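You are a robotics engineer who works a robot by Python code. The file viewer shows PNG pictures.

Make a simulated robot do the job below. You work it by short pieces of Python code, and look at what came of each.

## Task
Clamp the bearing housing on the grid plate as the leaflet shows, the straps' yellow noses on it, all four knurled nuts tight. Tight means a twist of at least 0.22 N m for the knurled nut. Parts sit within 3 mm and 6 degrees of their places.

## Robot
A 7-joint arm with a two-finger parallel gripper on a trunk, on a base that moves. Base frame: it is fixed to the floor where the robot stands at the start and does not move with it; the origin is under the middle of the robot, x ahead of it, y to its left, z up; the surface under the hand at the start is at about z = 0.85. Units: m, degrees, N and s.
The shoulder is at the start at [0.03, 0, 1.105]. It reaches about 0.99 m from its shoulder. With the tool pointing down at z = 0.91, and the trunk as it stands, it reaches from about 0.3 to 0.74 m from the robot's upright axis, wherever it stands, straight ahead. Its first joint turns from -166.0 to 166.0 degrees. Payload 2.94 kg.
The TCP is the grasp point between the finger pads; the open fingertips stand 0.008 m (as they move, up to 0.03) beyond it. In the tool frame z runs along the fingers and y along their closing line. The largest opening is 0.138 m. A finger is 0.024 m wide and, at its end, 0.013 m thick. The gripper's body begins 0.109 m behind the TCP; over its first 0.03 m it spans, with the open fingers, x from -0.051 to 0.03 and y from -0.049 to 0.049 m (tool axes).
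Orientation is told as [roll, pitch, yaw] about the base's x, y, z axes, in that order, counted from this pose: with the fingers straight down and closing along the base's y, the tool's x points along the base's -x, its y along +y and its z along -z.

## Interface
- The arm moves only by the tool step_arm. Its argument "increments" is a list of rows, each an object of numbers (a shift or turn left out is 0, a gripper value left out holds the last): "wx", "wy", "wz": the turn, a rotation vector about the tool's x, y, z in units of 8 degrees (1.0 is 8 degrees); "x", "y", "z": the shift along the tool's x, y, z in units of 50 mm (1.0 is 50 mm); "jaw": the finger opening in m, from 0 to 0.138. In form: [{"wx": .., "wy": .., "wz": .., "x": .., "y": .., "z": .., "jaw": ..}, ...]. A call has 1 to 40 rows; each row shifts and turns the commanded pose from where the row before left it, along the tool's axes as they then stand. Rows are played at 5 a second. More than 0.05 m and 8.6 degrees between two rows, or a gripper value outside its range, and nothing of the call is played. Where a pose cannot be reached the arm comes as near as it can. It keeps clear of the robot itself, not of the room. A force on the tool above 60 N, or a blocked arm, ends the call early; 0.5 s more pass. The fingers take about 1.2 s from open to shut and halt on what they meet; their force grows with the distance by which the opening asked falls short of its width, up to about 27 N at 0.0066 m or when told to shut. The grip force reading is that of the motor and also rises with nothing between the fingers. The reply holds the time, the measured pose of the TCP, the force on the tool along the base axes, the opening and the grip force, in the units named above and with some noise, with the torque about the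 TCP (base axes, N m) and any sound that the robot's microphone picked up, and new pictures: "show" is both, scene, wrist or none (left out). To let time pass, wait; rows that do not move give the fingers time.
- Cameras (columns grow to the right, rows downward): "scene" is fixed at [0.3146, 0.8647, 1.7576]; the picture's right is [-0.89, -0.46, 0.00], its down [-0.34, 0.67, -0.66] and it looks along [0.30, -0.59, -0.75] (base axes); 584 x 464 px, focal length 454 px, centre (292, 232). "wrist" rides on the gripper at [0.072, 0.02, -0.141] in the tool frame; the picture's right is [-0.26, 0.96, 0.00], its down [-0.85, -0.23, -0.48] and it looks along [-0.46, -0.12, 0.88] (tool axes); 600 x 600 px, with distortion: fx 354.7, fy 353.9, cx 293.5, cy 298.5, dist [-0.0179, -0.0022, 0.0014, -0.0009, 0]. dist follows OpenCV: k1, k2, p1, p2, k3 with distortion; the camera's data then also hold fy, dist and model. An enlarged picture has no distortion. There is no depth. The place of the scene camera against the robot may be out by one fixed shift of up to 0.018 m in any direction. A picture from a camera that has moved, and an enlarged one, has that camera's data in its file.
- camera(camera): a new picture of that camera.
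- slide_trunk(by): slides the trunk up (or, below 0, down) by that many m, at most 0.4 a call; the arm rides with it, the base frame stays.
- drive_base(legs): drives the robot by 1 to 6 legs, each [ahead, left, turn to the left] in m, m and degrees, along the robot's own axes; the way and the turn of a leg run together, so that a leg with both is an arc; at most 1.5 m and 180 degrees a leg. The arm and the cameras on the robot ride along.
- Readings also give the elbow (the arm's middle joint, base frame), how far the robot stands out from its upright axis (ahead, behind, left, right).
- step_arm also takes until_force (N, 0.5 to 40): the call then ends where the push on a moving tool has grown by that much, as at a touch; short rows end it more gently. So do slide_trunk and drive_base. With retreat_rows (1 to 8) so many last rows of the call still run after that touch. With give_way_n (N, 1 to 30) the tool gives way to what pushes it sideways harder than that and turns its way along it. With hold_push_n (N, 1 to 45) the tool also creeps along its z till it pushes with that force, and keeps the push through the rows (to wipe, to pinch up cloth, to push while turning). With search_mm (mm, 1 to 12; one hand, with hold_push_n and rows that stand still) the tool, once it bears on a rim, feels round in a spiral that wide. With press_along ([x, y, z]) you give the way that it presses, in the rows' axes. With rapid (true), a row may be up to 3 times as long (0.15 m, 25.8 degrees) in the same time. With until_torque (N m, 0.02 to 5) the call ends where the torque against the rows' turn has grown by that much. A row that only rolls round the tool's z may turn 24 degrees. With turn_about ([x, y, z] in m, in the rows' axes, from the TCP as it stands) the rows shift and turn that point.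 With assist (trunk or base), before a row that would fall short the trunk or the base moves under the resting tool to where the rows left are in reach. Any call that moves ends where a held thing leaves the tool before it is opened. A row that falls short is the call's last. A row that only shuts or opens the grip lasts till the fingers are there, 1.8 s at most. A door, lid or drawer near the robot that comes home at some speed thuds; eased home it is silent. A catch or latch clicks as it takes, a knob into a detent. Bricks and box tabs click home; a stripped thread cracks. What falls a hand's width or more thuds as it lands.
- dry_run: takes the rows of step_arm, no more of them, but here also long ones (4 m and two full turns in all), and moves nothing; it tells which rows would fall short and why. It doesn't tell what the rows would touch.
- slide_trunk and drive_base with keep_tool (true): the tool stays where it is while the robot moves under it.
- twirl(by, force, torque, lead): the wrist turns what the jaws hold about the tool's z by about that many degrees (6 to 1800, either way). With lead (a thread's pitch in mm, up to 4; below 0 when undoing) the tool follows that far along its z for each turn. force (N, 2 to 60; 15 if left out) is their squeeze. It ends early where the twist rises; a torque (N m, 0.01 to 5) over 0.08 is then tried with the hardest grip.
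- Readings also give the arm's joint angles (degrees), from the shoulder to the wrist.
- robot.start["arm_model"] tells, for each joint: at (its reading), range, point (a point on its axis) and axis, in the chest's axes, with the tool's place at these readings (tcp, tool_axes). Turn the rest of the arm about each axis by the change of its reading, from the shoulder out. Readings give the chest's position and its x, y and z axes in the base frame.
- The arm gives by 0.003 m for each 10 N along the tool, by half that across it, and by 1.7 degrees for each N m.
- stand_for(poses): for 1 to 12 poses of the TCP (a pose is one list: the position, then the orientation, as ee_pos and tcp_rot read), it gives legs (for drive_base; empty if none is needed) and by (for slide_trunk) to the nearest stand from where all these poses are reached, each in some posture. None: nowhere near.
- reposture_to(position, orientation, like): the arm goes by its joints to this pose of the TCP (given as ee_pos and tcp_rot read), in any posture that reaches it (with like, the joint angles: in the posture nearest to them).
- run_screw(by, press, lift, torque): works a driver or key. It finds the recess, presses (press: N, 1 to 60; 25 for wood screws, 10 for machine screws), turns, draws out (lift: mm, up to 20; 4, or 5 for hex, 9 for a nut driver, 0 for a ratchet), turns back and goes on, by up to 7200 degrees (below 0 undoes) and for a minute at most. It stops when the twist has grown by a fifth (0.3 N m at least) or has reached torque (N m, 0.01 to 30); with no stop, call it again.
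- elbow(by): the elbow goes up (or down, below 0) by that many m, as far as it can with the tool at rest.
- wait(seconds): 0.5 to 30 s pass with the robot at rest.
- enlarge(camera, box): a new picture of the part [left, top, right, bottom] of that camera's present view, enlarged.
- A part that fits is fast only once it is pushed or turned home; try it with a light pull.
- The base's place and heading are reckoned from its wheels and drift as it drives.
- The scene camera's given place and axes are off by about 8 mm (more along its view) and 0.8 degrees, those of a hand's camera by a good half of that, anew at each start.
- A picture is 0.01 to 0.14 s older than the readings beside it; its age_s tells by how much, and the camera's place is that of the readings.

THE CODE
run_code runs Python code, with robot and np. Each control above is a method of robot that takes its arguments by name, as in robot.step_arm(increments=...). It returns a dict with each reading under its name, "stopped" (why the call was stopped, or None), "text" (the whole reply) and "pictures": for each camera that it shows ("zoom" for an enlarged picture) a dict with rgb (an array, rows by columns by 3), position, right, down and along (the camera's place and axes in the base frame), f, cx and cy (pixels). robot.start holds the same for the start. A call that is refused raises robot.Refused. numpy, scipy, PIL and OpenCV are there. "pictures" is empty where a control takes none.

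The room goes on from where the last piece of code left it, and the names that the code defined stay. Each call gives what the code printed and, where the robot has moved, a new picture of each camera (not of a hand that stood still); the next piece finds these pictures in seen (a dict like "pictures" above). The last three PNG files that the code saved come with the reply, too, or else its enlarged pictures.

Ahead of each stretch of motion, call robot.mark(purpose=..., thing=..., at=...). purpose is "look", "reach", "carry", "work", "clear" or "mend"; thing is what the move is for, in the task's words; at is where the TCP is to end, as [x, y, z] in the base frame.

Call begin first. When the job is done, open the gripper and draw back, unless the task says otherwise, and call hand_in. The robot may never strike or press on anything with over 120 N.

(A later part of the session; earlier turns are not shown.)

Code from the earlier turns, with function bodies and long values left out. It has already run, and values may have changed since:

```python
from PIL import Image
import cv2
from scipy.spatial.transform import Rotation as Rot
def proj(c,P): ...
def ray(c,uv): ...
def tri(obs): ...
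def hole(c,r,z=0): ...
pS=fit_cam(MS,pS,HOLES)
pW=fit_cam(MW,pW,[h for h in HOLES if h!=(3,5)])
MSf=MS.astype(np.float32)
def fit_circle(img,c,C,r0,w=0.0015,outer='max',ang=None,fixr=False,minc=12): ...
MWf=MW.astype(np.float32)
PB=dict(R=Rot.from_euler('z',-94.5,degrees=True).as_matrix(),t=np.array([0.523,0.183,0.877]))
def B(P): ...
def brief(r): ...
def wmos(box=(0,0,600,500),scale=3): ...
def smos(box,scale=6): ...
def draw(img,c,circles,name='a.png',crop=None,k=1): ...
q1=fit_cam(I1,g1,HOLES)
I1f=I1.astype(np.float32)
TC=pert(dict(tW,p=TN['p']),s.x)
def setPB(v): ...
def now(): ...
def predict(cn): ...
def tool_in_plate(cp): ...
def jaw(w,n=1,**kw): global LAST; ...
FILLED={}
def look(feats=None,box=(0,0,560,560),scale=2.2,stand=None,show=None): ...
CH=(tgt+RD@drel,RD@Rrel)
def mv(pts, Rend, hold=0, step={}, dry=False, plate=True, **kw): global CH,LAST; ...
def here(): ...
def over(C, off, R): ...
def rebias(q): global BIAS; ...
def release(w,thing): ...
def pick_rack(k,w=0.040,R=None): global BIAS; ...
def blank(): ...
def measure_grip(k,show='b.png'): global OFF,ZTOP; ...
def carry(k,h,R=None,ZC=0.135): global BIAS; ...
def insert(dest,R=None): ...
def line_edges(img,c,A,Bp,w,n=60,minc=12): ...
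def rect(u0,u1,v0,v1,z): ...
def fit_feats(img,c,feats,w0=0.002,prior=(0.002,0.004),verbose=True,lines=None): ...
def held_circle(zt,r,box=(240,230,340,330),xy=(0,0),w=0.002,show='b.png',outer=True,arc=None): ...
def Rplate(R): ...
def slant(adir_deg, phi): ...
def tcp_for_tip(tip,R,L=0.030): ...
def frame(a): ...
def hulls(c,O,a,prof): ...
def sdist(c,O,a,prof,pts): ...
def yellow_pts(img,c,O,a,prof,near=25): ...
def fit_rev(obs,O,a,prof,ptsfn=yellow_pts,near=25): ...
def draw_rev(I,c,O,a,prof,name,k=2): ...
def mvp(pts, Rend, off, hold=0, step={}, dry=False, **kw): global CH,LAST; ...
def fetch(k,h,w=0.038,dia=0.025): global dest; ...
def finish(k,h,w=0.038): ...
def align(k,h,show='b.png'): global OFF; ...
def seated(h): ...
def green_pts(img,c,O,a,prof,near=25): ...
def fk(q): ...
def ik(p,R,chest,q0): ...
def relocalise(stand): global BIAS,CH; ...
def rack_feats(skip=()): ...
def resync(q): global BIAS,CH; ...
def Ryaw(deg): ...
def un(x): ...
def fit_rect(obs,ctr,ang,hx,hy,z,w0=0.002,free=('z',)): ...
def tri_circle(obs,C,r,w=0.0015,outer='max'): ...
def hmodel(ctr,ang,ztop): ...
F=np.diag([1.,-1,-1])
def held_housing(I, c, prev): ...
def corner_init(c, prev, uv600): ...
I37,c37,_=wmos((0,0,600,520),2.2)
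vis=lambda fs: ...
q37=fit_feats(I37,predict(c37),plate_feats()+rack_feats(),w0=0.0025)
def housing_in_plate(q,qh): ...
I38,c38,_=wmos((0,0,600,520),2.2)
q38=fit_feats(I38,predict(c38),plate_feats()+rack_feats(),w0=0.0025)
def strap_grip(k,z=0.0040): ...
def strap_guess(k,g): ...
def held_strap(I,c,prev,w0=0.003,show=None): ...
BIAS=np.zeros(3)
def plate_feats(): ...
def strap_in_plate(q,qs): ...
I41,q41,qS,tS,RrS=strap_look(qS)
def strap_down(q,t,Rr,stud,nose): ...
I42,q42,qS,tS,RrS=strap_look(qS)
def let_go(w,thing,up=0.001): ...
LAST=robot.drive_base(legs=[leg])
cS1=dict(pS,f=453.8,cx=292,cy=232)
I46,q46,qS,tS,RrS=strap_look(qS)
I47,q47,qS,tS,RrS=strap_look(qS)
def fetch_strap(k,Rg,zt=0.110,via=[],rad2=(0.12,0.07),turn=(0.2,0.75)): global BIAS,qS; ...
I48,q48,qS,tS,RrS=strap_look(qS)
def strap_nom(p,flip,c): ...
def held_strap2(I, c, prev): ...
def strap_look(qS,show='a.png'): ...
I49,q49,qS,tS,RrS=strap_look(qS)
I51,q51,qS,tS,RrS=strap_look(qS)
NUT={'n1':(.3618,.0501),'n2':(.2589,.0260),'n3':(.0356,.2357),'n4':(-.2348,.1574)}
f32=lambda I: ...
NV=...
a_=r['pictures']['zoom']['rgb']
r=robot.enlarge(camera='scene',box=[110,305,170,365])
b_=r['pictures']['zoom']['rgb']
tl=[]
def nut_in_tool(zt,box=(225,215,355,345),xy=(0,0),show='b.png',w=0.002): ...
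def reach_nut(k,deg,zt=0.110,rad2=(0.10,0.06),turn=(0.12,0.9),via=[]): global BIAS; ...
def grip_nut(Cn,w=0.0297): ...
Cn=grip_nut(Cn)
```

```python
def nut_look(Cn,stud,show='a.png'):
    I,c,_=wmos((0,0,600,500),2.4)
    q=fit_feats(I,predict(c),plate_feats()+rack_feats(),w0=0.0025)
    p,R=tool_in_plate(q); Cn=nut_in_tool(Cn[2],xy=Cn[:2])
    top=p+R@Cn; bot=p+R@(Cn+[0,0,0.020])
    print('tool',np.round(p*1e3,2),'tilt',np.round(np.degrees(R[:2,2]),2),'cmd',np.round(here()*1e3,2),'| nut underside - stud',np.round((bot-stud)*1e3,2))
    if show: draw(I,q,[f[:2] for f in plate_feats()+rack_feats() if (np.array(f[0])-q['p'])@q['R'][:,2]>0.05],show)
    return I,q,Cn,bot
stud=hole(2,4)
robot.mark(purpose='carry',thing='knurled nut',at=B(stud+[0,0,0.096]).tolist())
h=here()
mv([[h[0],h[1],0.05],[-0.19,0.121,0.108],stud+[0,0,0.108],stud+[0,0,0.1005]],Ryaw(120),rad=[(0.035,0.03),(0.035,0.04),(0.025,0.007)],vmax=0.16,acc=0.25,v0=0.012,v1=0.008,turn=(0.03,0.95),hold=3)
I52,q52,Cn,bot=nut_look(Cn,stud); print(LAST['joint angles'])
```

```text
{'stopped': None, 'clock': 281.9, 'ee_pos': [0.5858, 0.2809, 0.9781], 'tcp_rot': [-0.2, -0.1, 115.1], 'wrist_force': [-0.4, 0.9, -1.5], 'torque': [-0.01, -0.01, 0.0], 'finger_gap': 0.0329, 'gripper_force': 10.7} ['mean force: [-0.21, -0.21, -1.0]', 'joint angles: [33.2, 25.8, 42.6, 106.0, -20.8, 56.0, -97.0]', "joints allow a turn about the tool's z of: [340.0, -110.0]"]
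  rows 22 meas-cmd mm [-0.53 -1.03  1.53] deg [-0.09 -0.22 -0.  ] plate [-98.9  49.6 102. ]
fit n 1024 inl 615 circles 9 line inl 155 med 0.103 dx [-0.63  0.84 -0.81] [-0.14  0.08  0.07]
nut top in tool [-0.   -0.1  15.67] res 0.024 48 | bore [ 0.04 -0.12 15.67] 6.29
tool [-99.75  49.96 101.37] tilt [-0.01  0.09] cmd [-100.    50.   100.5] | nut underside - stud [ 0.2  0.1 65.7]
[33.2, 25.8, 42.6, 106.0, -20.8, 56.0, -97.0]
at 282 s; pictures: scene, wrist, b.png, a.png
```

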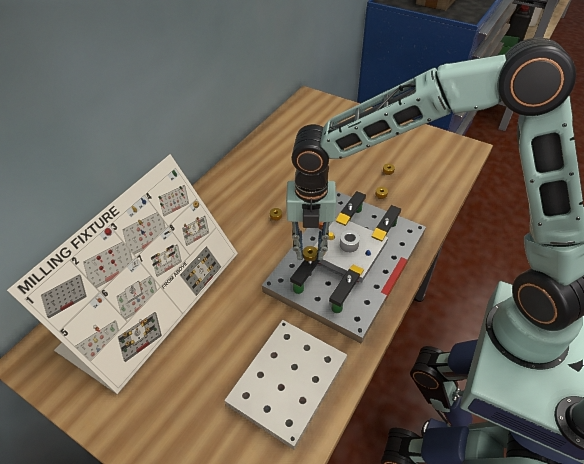

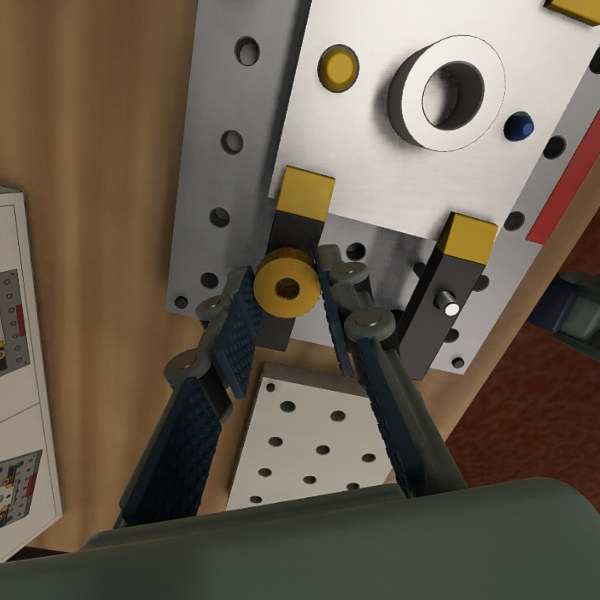

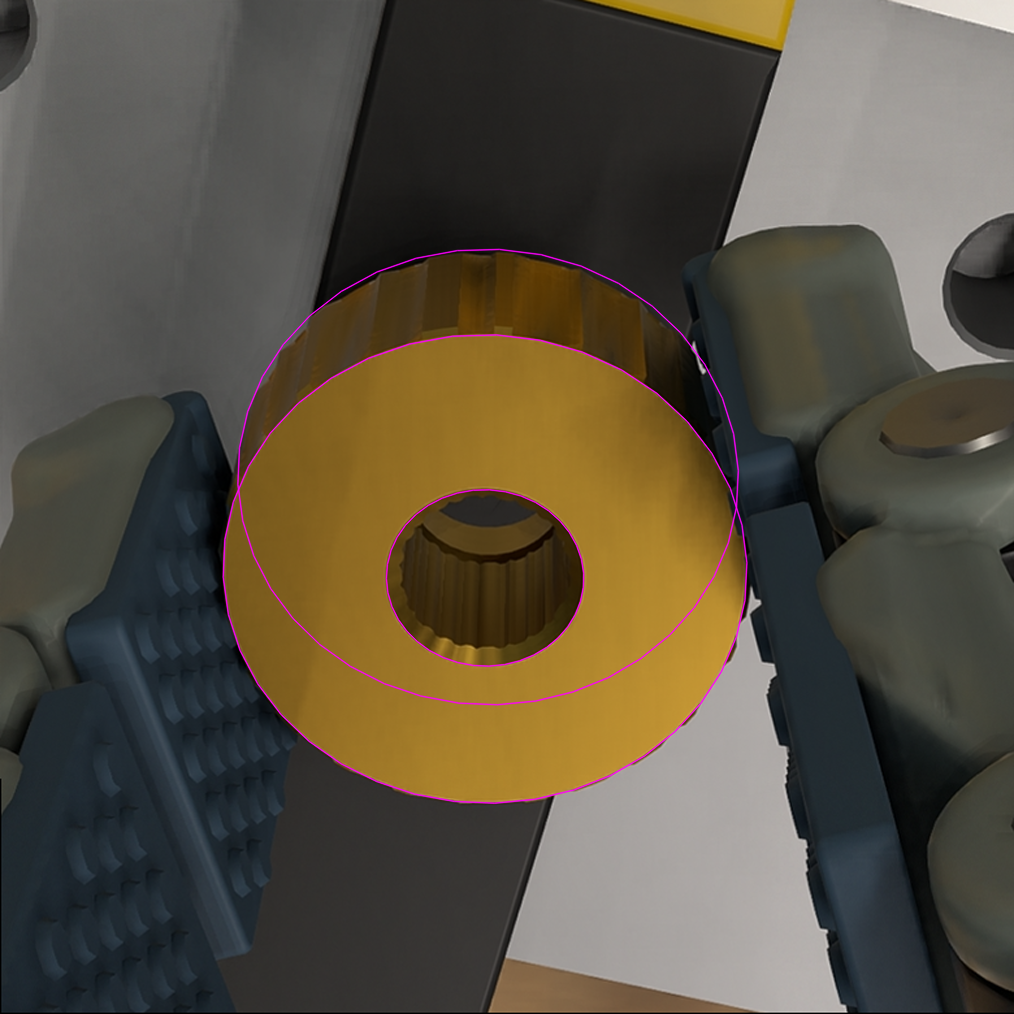

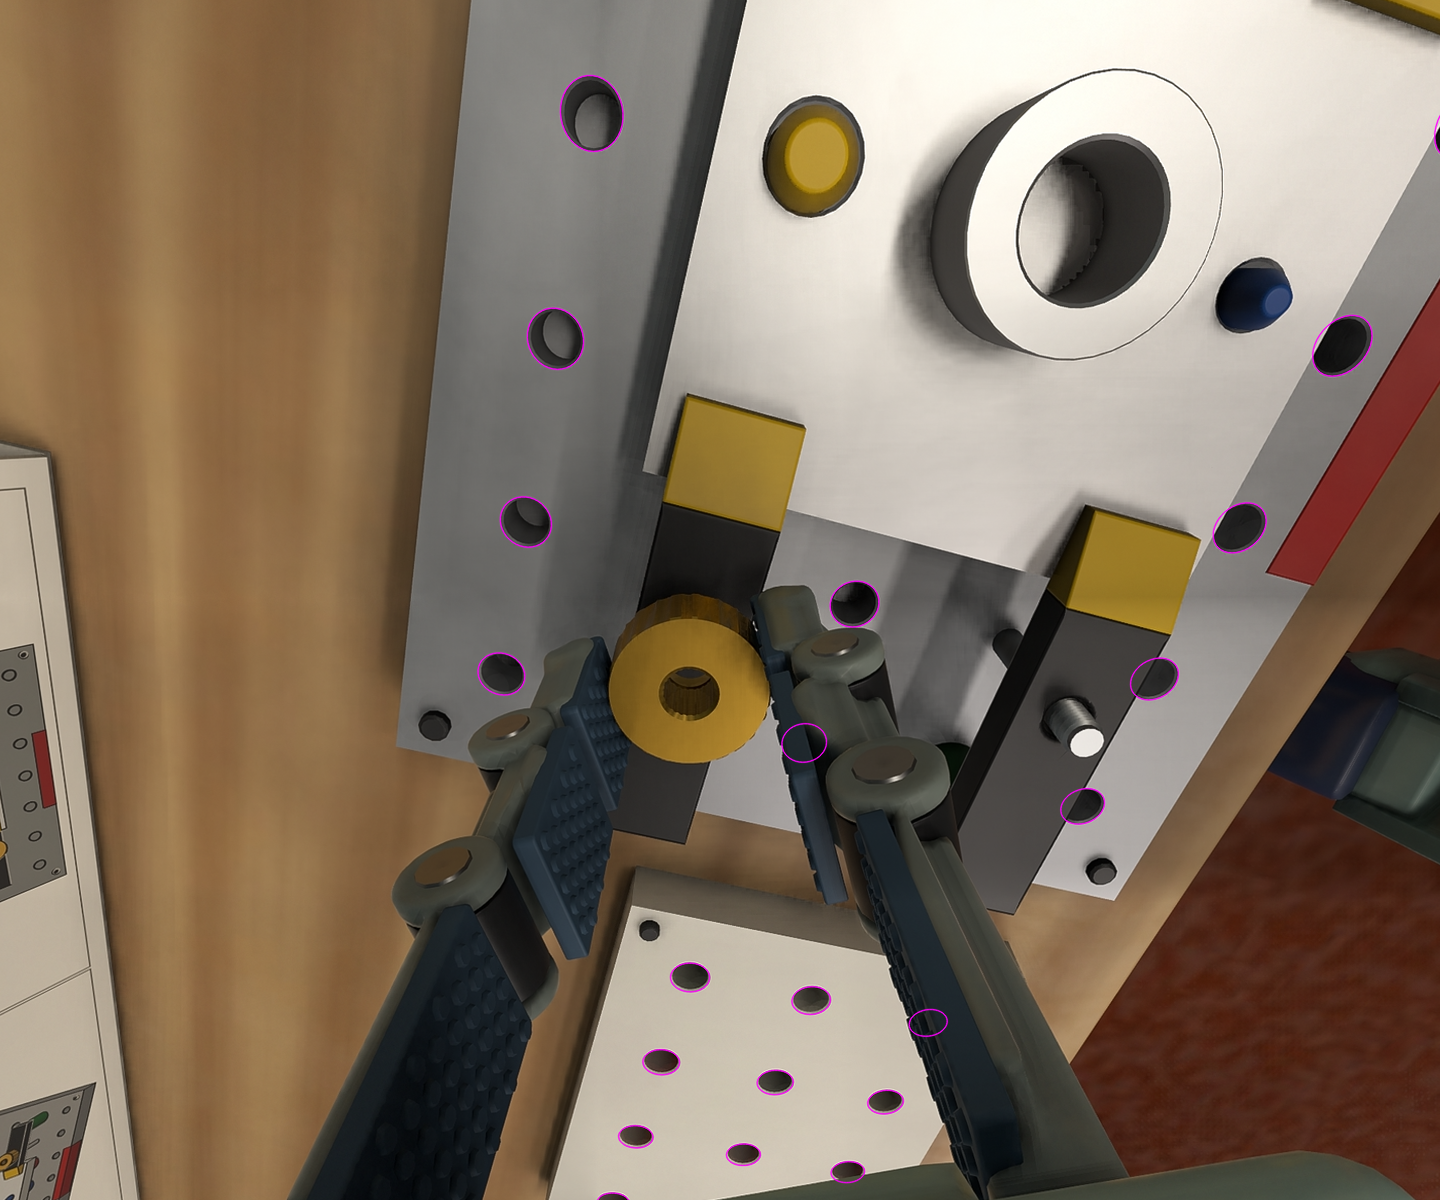

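```python
rebias(q52); h=here(); d=np.r_[(stud-bot)[:2],0]
mv([h+d+[0,0,-0.002],h+d+[0,0,0.0525-bot[2]]],CH[1],rad=0.001,vmax=0.007,v0=0.007,v1=0.006,hold=2,step=dict(until_force=3))
I53,q53,Cn,bot=nut_look(Cn,stud,show=None)
uv=proj(cS1,stud+[0,0,0.06]); Iz,cz=smos((int(uv[0])-25,int(uv[1])-25,int(uv[0])+25,int(uv[1])+25),12); Image.fromarray(Iz).save('a.png')
```

```text
{'stopped': "stopped in row 9: the force on the tool changed by as much as was asked; the commanded pose now lies on the row's line, as far along as the tool got", 'clock': 284.2, 'ee_pos': [0.5865, 0.2808, 0.9679], 'tcp_rot': [-0.2, -0.1, 115.1], 'wrist_force': [1.5, 0.0, 1.0], 'torque': [0.0, 0.0, 0.02], 'finger_gap': 0.0329, 'gripper_force': 10.3} ['joint angles: [32.7, 26.7, 42.1, 106.6, -21.6, 54.9, -96.4]', "joints allow a turn about the tool's z of: [340.0, -110.0]", "stopped in row 9: the force on the tool changed by as much as was asked; the commanded pose now lies on the row's line, as far along as the tool got"]
STOPPED clock: 284.2
ee_pos: [0.5865, 0.2808, 0.9679]
tcp_rot: [-0.2, -0.1, 115.1]
wrist_force: [1.5, 0.0, 1.0]
torque: [0.0, 0.0, 0.02]
finger_gap: 0.0329
gripper_force: 10.3
joint angles: [32.7, 26.7, 42.1, 106.6, -21.6, 54.9, -96.4]
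elbow: [0.2916, 0.1958, 1.4148]
joints allow a turn about the tool's z of: [340.0, -110.0]
trunk travel left (down, up): [-0.325, 0.129]
robot x, y, heading: [0.0991, 0.2745, -0.4]
stands out: [0.546, 0.283, 0.283, 0.283]
chest position: [0.0964, 0.2778, 1.1041]
chest axes: [[1.0, -0.0067, 0.0], [0.0067, 1.0, 0.0], [0.0, 0.0, 1.0]]
stopped in row 9: the force on the tool changed by as much as was asked; the commanded pose now lies on the row's line, as far along as the tool got
  rows 12 meas-cmd mm [-0.06 -0.25  0.87] deg [0. 0. 0.] plate [-100.2   47.    91.3]
fit n 937 inl 568 circles 9 line inl 155 med 0.087 dx [0.34 2.81 0.75] [ 0.04 -0.03  0.02]
nut top in tool [-0.18 -0.16 16.2 ] res 0.017 48 | bore [-0.17 -0.18 16.2 ] 6.29
tool [-99.79  49.9   92.03] tilt [-0.01  0.07] cmd [-100.21   47.03   91.33] | nut underside - stud [-0.04 -0.   55.83]
at 284 s; pictures: scene, wrist, b.png, a.png
```

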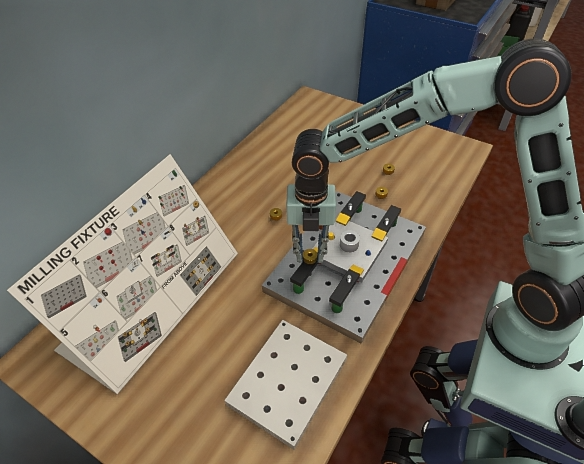

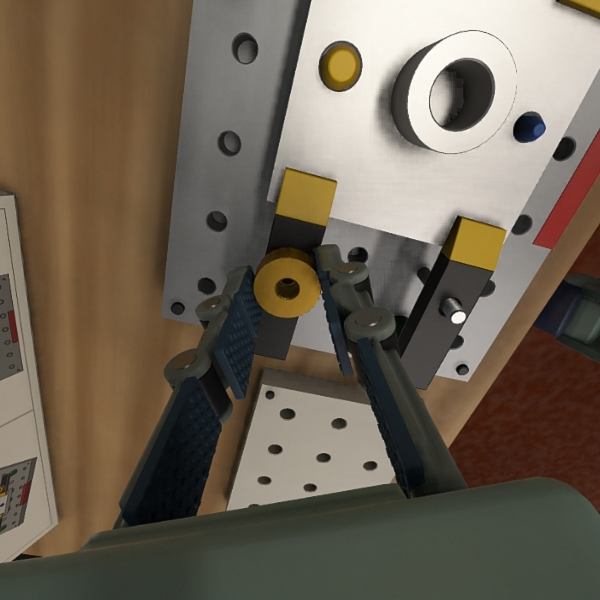

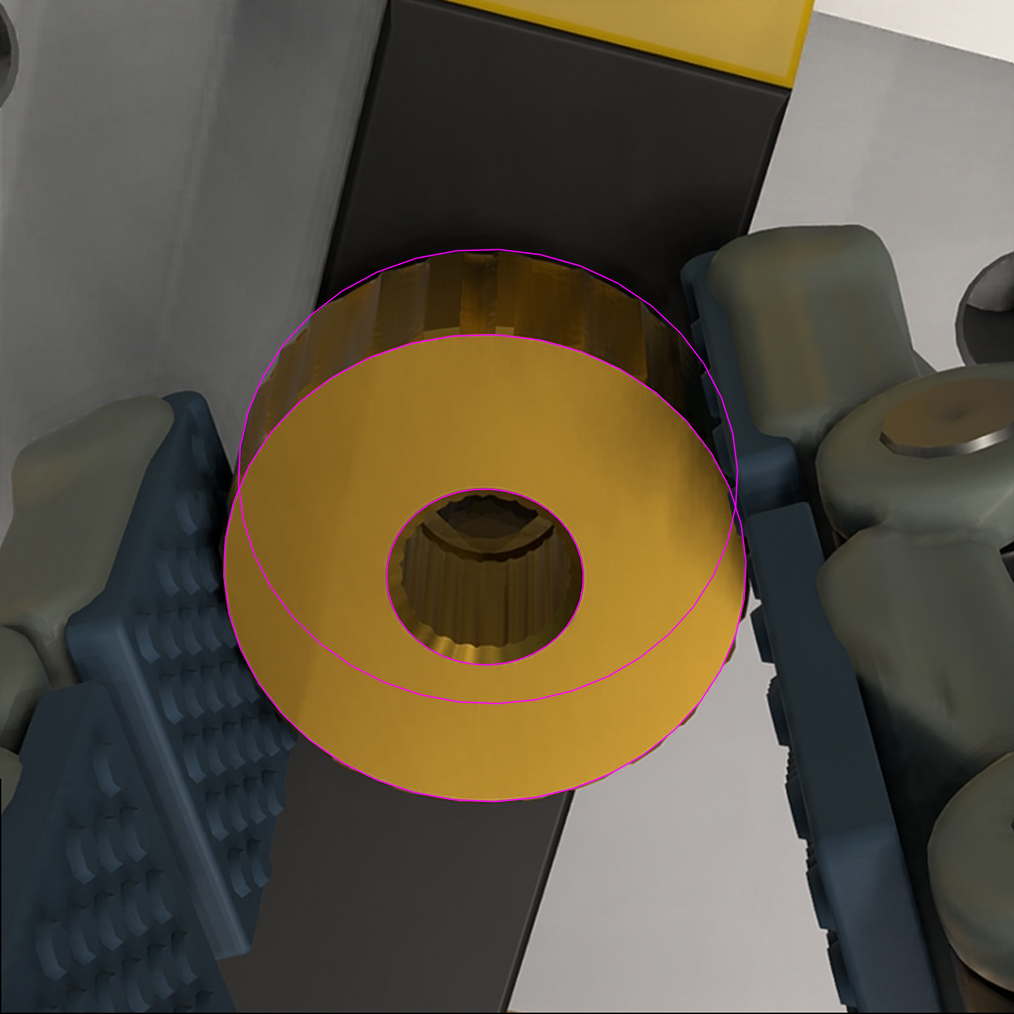

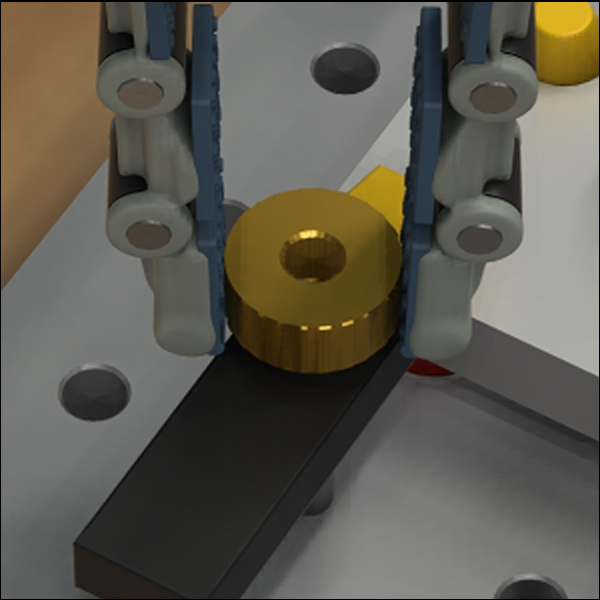

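```python
resync(q53)
robot.mark(purpose='work',thing='knurled nut',at=B(stud+[0,0,0.086]).tolist())
LAST=robot.twirl(by=1800,force=12,torque=0.35,lead=1.5); print(LAST['text'])
I54,q54,Cn,bot=nut_look(np.array([0,0,0.0156]),stud)
resync(q54)
```

```text
clock: 344.1
ee_pos: [0.5857, 0.2815, 0.9624]
tcp_rot: [-0.3, 0.7, 164.4]
wrist_force: [-0.6, -0.5, 0.0]
mean force: [0.08, 0.13, -0.19]
torque: [0.02, 0.04, 0.0]
finger_gap: 0.0503
gripper_force: 0.0
joint angles: [-40.4, 29.7, -50.3, 107.5, 27.9, 55.1, 172.6]
elbow: [0.2927, 0.3827, 1.4067]
trunk travel left (down, up): [-0.325, 0.129]
robot x, y, heading: [0.0991, 0.2745, -0.4]
stands out: [0.577, 0.283, 0.283, 0.283]
chest position: [0.0965, 0.2778, 1.1044]
chest axes: [[1.0, -0.0067, 0.0], [0.0067, 1.0, 0.0], [0.0, 0.0, 1.0]]
fingers rolled: 1210.0
strokes: 7
fit n 998 inl 571 circles 6 line inl 199 med 0.113 dx [-1.82 -0.63 -2.44] [ 0.13 -0.04  0.1 ]
nut top in tool [-0.3  -0.15 16.09] res 0.029 48 | bore [-0.29 -0.17 16.09] 6.29
tool [-99.7   50.13  87.1 ] tilt [-0.19  0.73] cmd [-99.79  49.9   92.03] | nut underside - stud [-0.02  0.32 51.01]
at 344 s; pictures: scene, wrist, b.png, a.png
```

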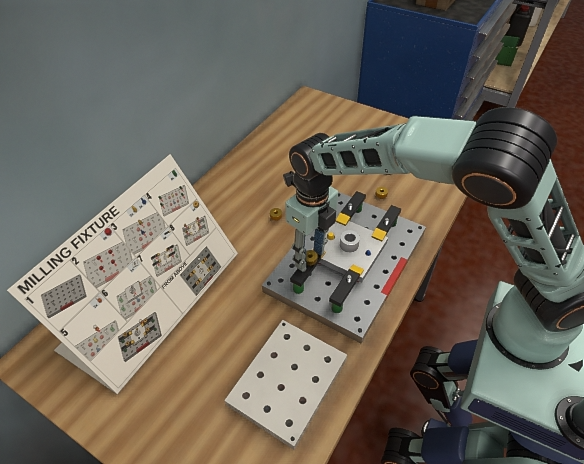

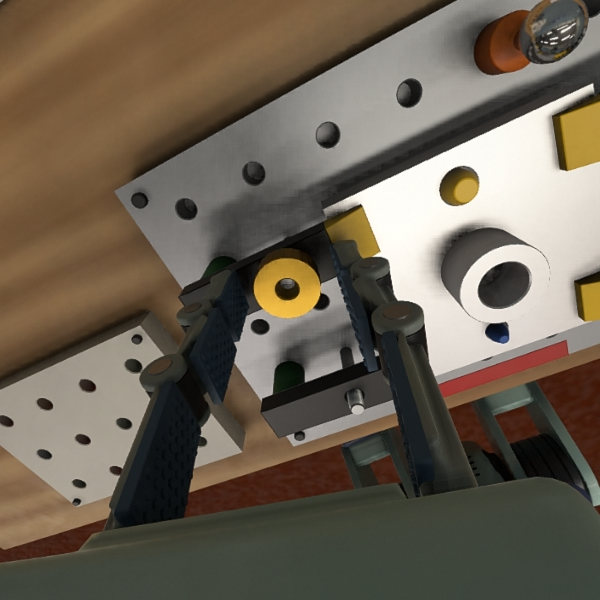

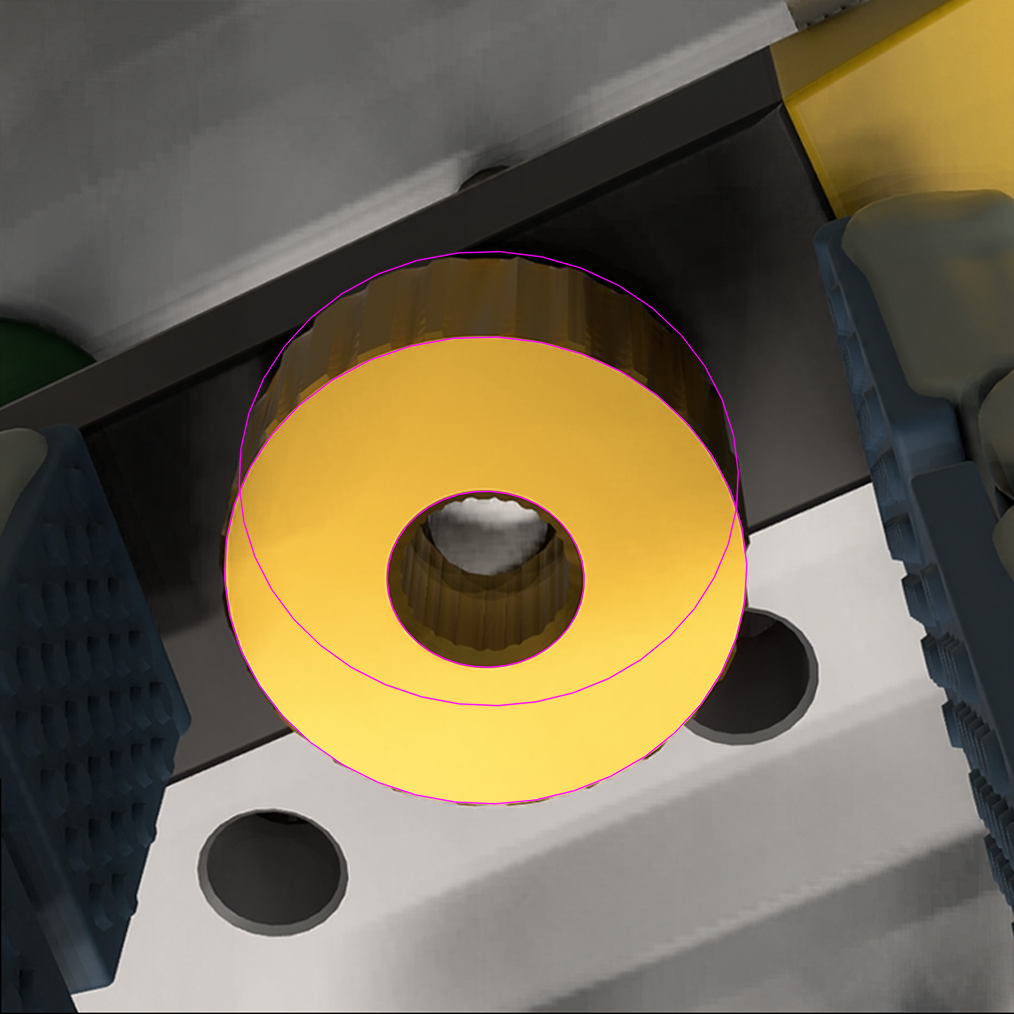

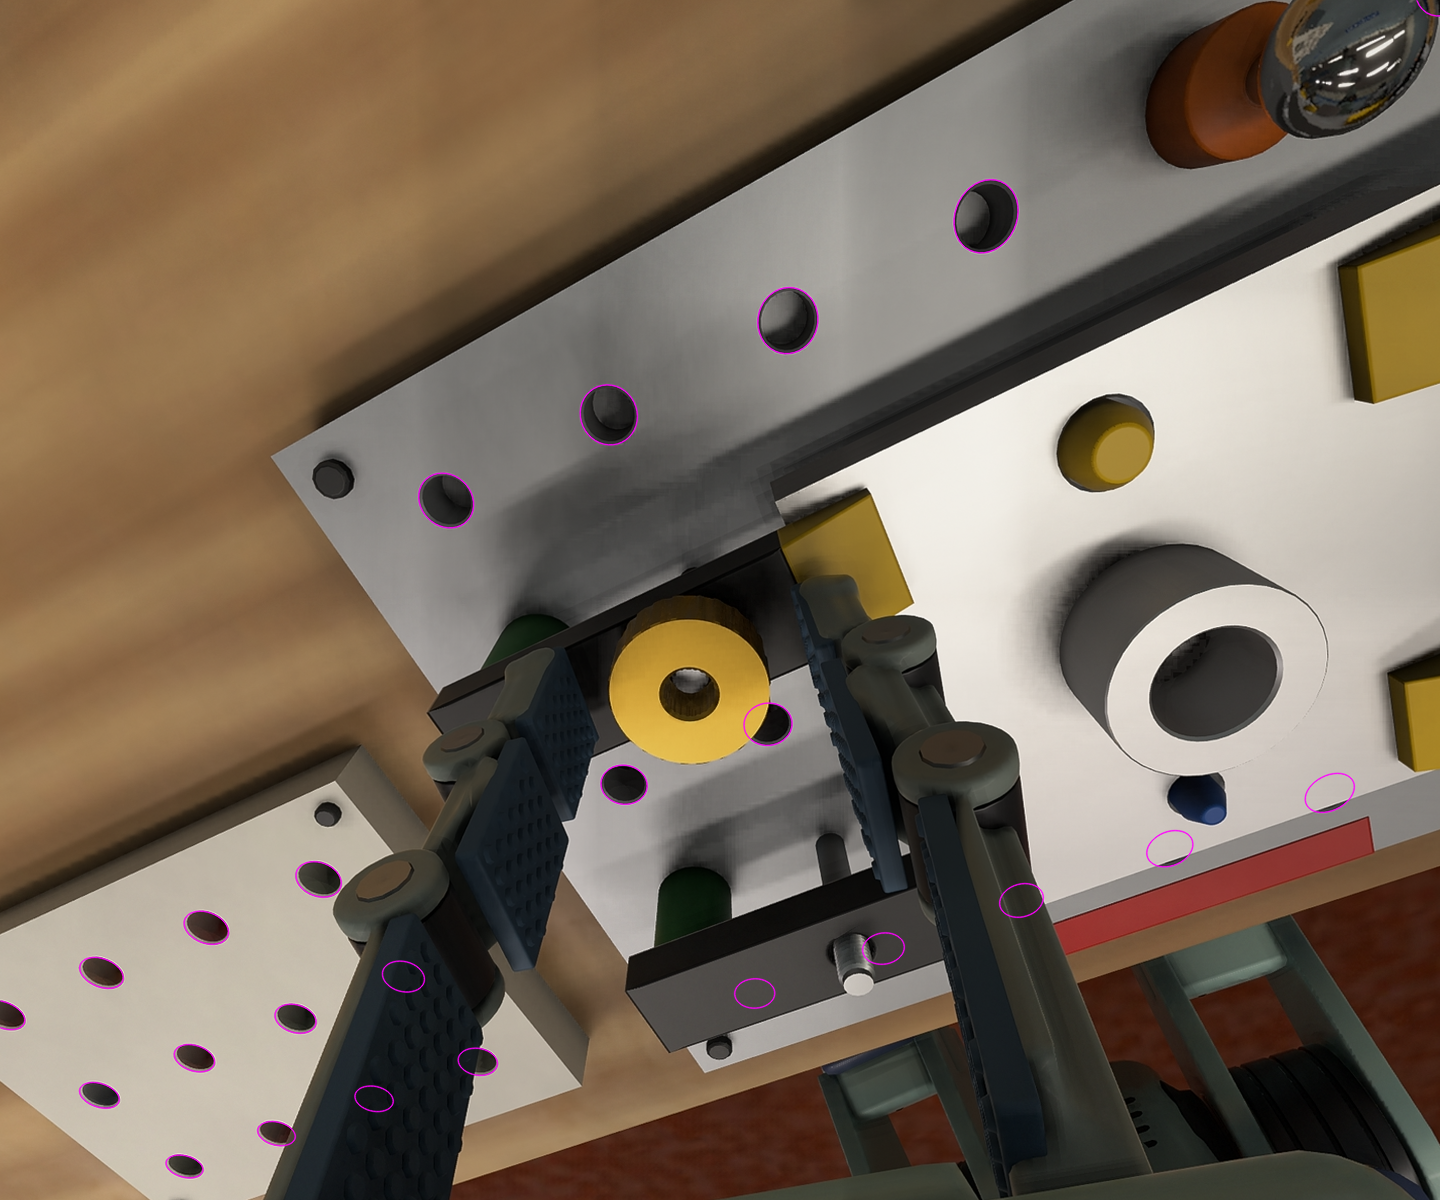

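```python
def nut_top(stud,I,q,z0,show='a.png'):
    uv=proj(cS1,stud+[0,0,0.06]); Iz,cz=smos((int(uv[0])-25,int(uv[1])-25,int(uv[0])+25,int(uv[1])+25),12)
    out=[]
    for I_,c_ in ((I,q),(Iz,cz)):
        C=stud+[0,0,z0]; a=fit_circle(f32(I_),c_,C,0.00627,0.0012,outer=True,minc=6)
        d=ray(c_,proj(c_,a[0])); t=np.dot((stud-c_['p'])[:2],d[:2])/np.dot(d[:2],d[:2]); out.append((c_,proj(c_,a[0])))
        print('  on the stud axis: z',round((c_['p']+d*t)[2]*1e3,2),'miss',np.round((c_['p']+d*t-stud)[:2]*1e3,2),'r',round(a[1]*1e3,2))
    P,e=tri(out); print('nut top',np.round(P*1e3,2),round(e[0]*1e3,2))
    if show: draw(Iz,cz,[(P,0.00627),(P,0.0166)],show,k=1.5)
    return P
P=nut_top(stud,I54,q54,0.071)
x=fit_rect([(f32(I54),q54),(f32(I52),q52),(f32(I51),q51)],(-0.118,0.05),0,0.046,0.014,0.050)
P=nut_top(stud,I53,q53,0.076,show=None)
```

```text
on the stud axis: z 70.89 miss [ 0.01 -0.  ] r 6.26
  on the stud axis: z 70.8 miss [ 0.03 -0.06] r 6.26
nut top [-99.99  49.95  70.82] 0.02
rect [-117.51   50.21] 0.02 [46.  13.8 49.9] med 0.068 649
  on the stud axis: z 75.95 miss [ 0.   -0.02] r 6.28
  on the stud axis: z 75.59 miss [ 0.01 -0.02] r 8.94
nut top [-100.09   49.94   75.73] 0.02
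at 344 s; pictures: a.png
```

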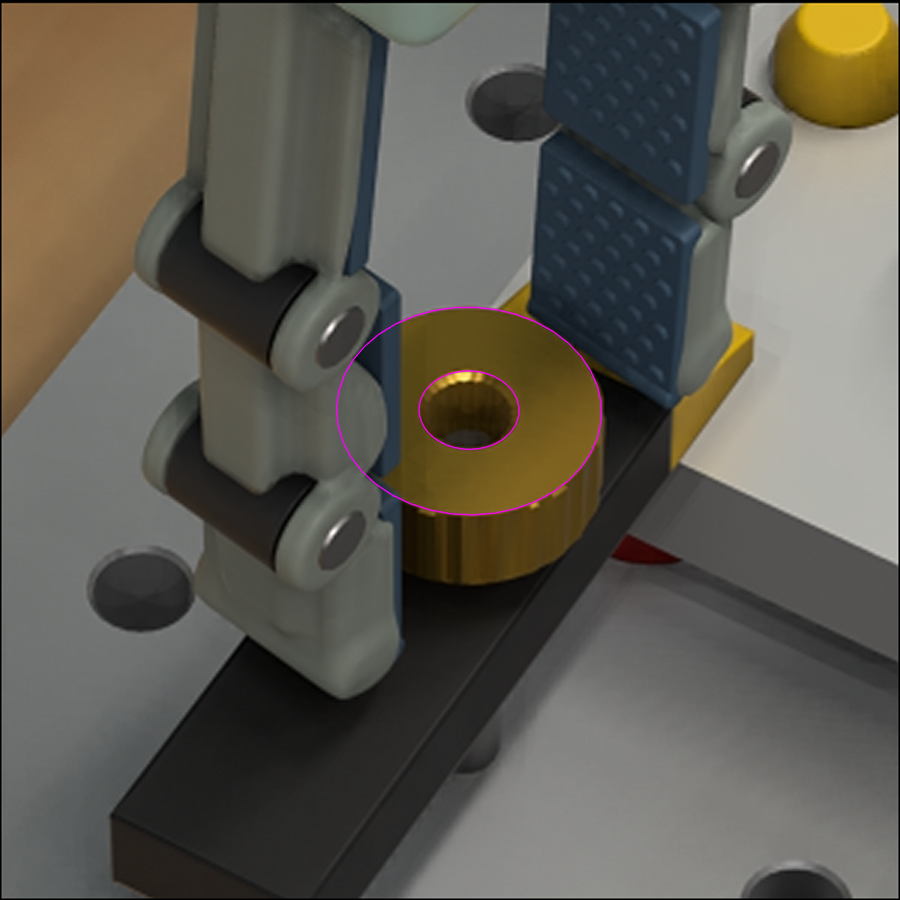

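```python
def roll_steps(deg,per=23.5,ease=(0.35,0.7)):
    a=abs(deg); n=max(1,int(np.ceil((a-2*per*sum(ease))/per))); w=np.array(list(ease)+[1]*n+list(ease[::-1])); return np.sign(deg)*w*a/w.sum()
def roll(steps,jaw=None,tail=[],head=[],**kw):
    global CH,LAST
    rows=[dict(wz=float(s/8)) for s in steps]
    if jaw is not None: rows[0]['jaw']=jaw
    LAST=robot.step_arm(increments=head+rows+tail,**kw); brief(LAST)
    if LAST['stopped']: p,R=now(); CH=(CH[0],R)
    else: CH=(CH[0],CH[1]@Rot.from_euler('z',sum(steps),degrees=True).as_matrix())
    return LAST
print(robot.dry_run(increments=[dict(wz=float(s/8)) for s in roll_steps(-280)])['text'])
roll(roll_steps(-280),jaw=0.043)
I55,q55,Cn,bot=nut_look(np.array([0,0,0.016]),stud)
```

```text
every row is in reach
{'stopped': None, 'clock': 347.2, 'ee_pos': [0.5857, 0.2814, 0.9626], 'tcp_rot': [-0.6, -0.2, 84.7], 'wrist_force': [0.1, 0.2, 0.5], 'torque': [0.04, -0.02, 0.02], 'finger_gap': 0.0431, 'gripper_force': 0.0} ['joint angles: [4.7, 21.5, 6.5, 107.5, -2.8, 50.5, -81.9]', "joints allow a turn about the tool's z of: [310.0, -140.0]"]
fit n 982 inl 600 circles 7 line inl 177 med 0.1 dx [-0.06 -0.54 -1.17] [ 0.06 -0.01 -0.13]
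nut top in tool [-0.14 -0.14 16.05] res 0.069 48 | bore [-0.14 -0.12 16.05] 6.3
tool [-99.81  49.73  86.74] tilt [-0.28  0.72] cmd [-99.7   50.13  87.1 ] | nut underside - stud [-0.13  0.32 50.69]
at 347 s; pictures: scene, wrist, b.png, a.png
```

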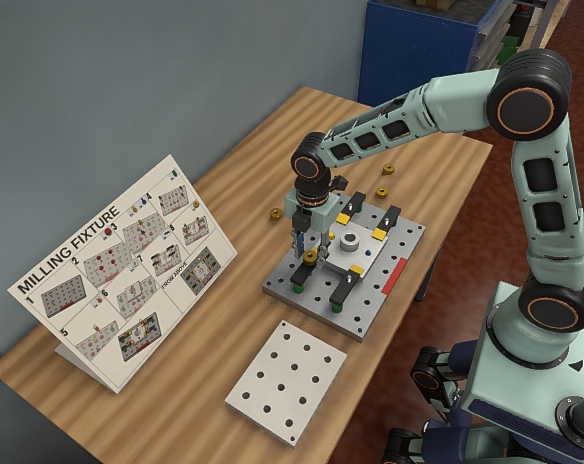

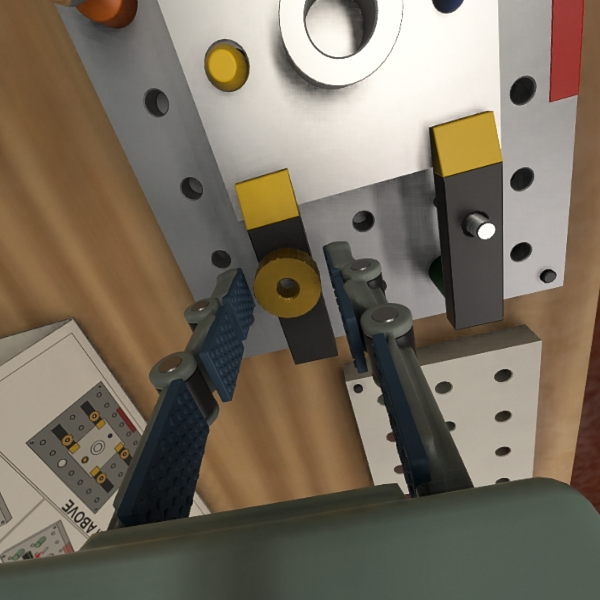

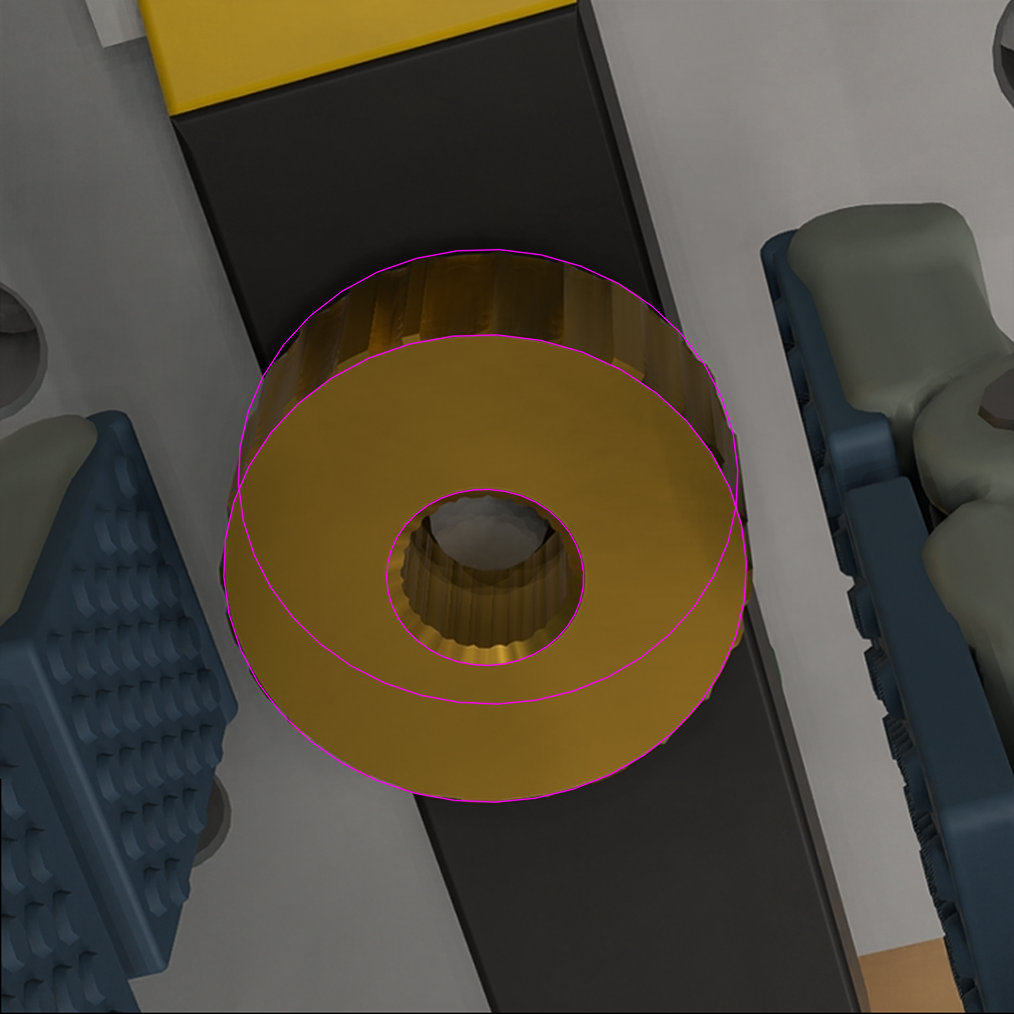

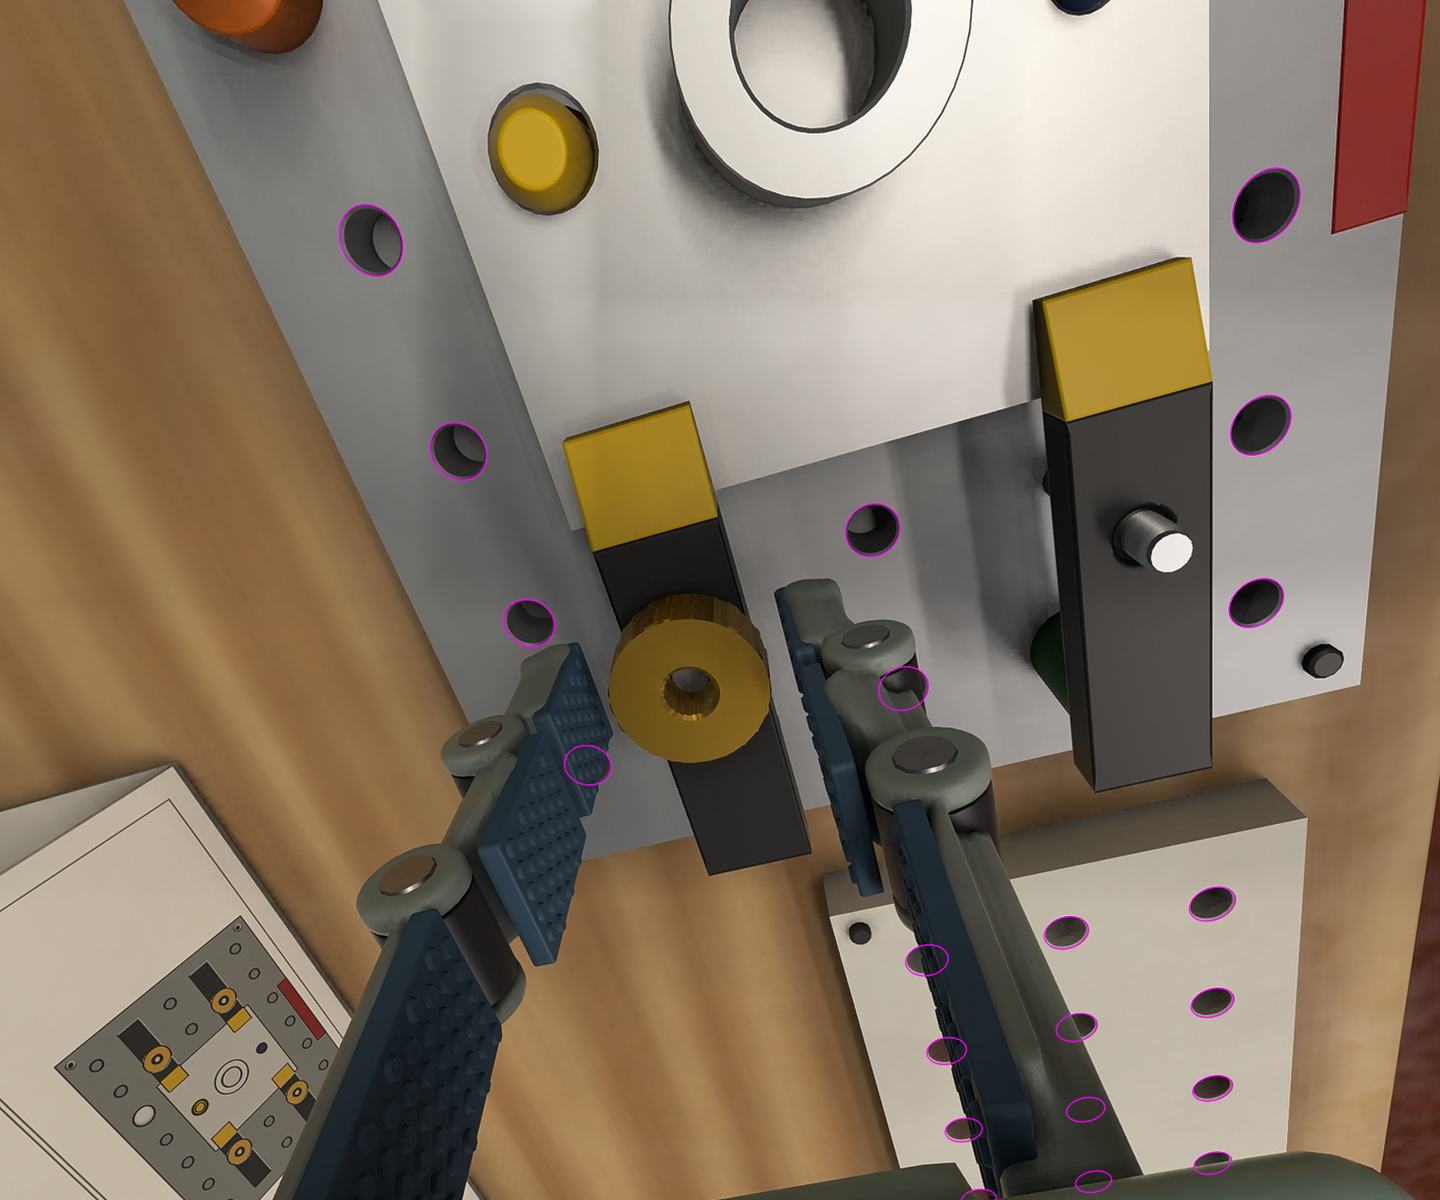

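```python
def upright(R):
    return Rot.from_rotvec(np.cross(R[:,2],[0,0,-1.])).as_matrix()@R
resync(q55)
mv([stud+[0,0,0.0862]],upright(CH[1]),jaw=0.025,hold=2)
t0_=LAST['torque']; y0=LAST['tcp_rot'][2]
steps=[8,16,23,23,23,23,23,20,15,10,7]+[4]*26
roll(steps,until_torque=0.33,tail=[dict(x=0)]*2)
print('turned',(y0-LAST['tcp_rot'][2])%360, 'torque',LAST['torque'],'before',t0_)
I56,q56,Cn,bot=nut_look(np.array([0,0,0.016]),stud,show=None)
P=nut_top(stud,I56,q56,0.070)
```

```text
{'stopped': None, 'clock': 347.9, 'ee_pos': [0.5857, 0.2813, 0.9625], 'tcp_rot': [-0.1, -0.1, 84.7], 'wrist_force': [-0.1, -1.4, 0.3], 'torque': [0.01, 0.12, 0.04], 'finger_gap': 0.0336, 'gripper_force': 21.3} ['mean force: [-0.66, 0.43, -0.04]', 'joint angles: [4.4, 21.9, 6.4, 106.9, -3.0, 51.3, -81.6]', "joints allow a turn about the tool's z of: [310.0, -140.0]"]
  rows 3 meas-cmd mm [-0.84  0.75  0.85] deg [ 0.06 -0.17 -0.01] plate [-100.7   49.1   87.1]
{'stopped': 'stopped in row 31: the torque grew by the amount asked; the commanded pose is now the measured one', 'clock': 356.6, 'ee_pos': [0.5874, 0.2798, 0.9605], 'tcp_rot': [0.0, 0.1, 177.6], 'wrist_force': [-1.6, 0.3, 0.3], 'torque': [0.05, 0.05, -0.24], 'finger_gap': 0.0326, 'gripper_force': 24.0} ['joint angles: [-38.9, 29.9, -48.6, 106.7, 26.9, 55.6, 160.4]', "joints allow a turn about the tool's z of: [40.0, -360.0]", 'stopped in row 31: the torque grew by the amount asked; the commanded pose is now the measured one']
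turned 267.1 torque [0.05, 0.05, -0.24] before [0.01, 0.12, 0.04]
fit n 878 inl 532 circles 5 line inl 183 med 0.103 dx [-0.73  0.26 -1.43] [ 0.06 -0.03 -0.03]
nut top in tool [-1.14 -0.2  15.14] res 0.018 48 | bore [-1.15 -0.19 15.14] 6.3
tool [-99.9   51.07  84.6 ] tilt [-0.   -0.03] cmd [-100.    50.    86.2] | nut underside - stud [-0.05 -0.1  49.46]
  on the stud axis: z 69.7 miss [ 0. -0.] r 6.27
  on the stud axis: z 70.04 miss [-0.76  1.32] r 7.88
nut top [-100.37   50.83   70.33] 0.67
at 357 s; pictures: scene, wrist, b.png, a.png
```

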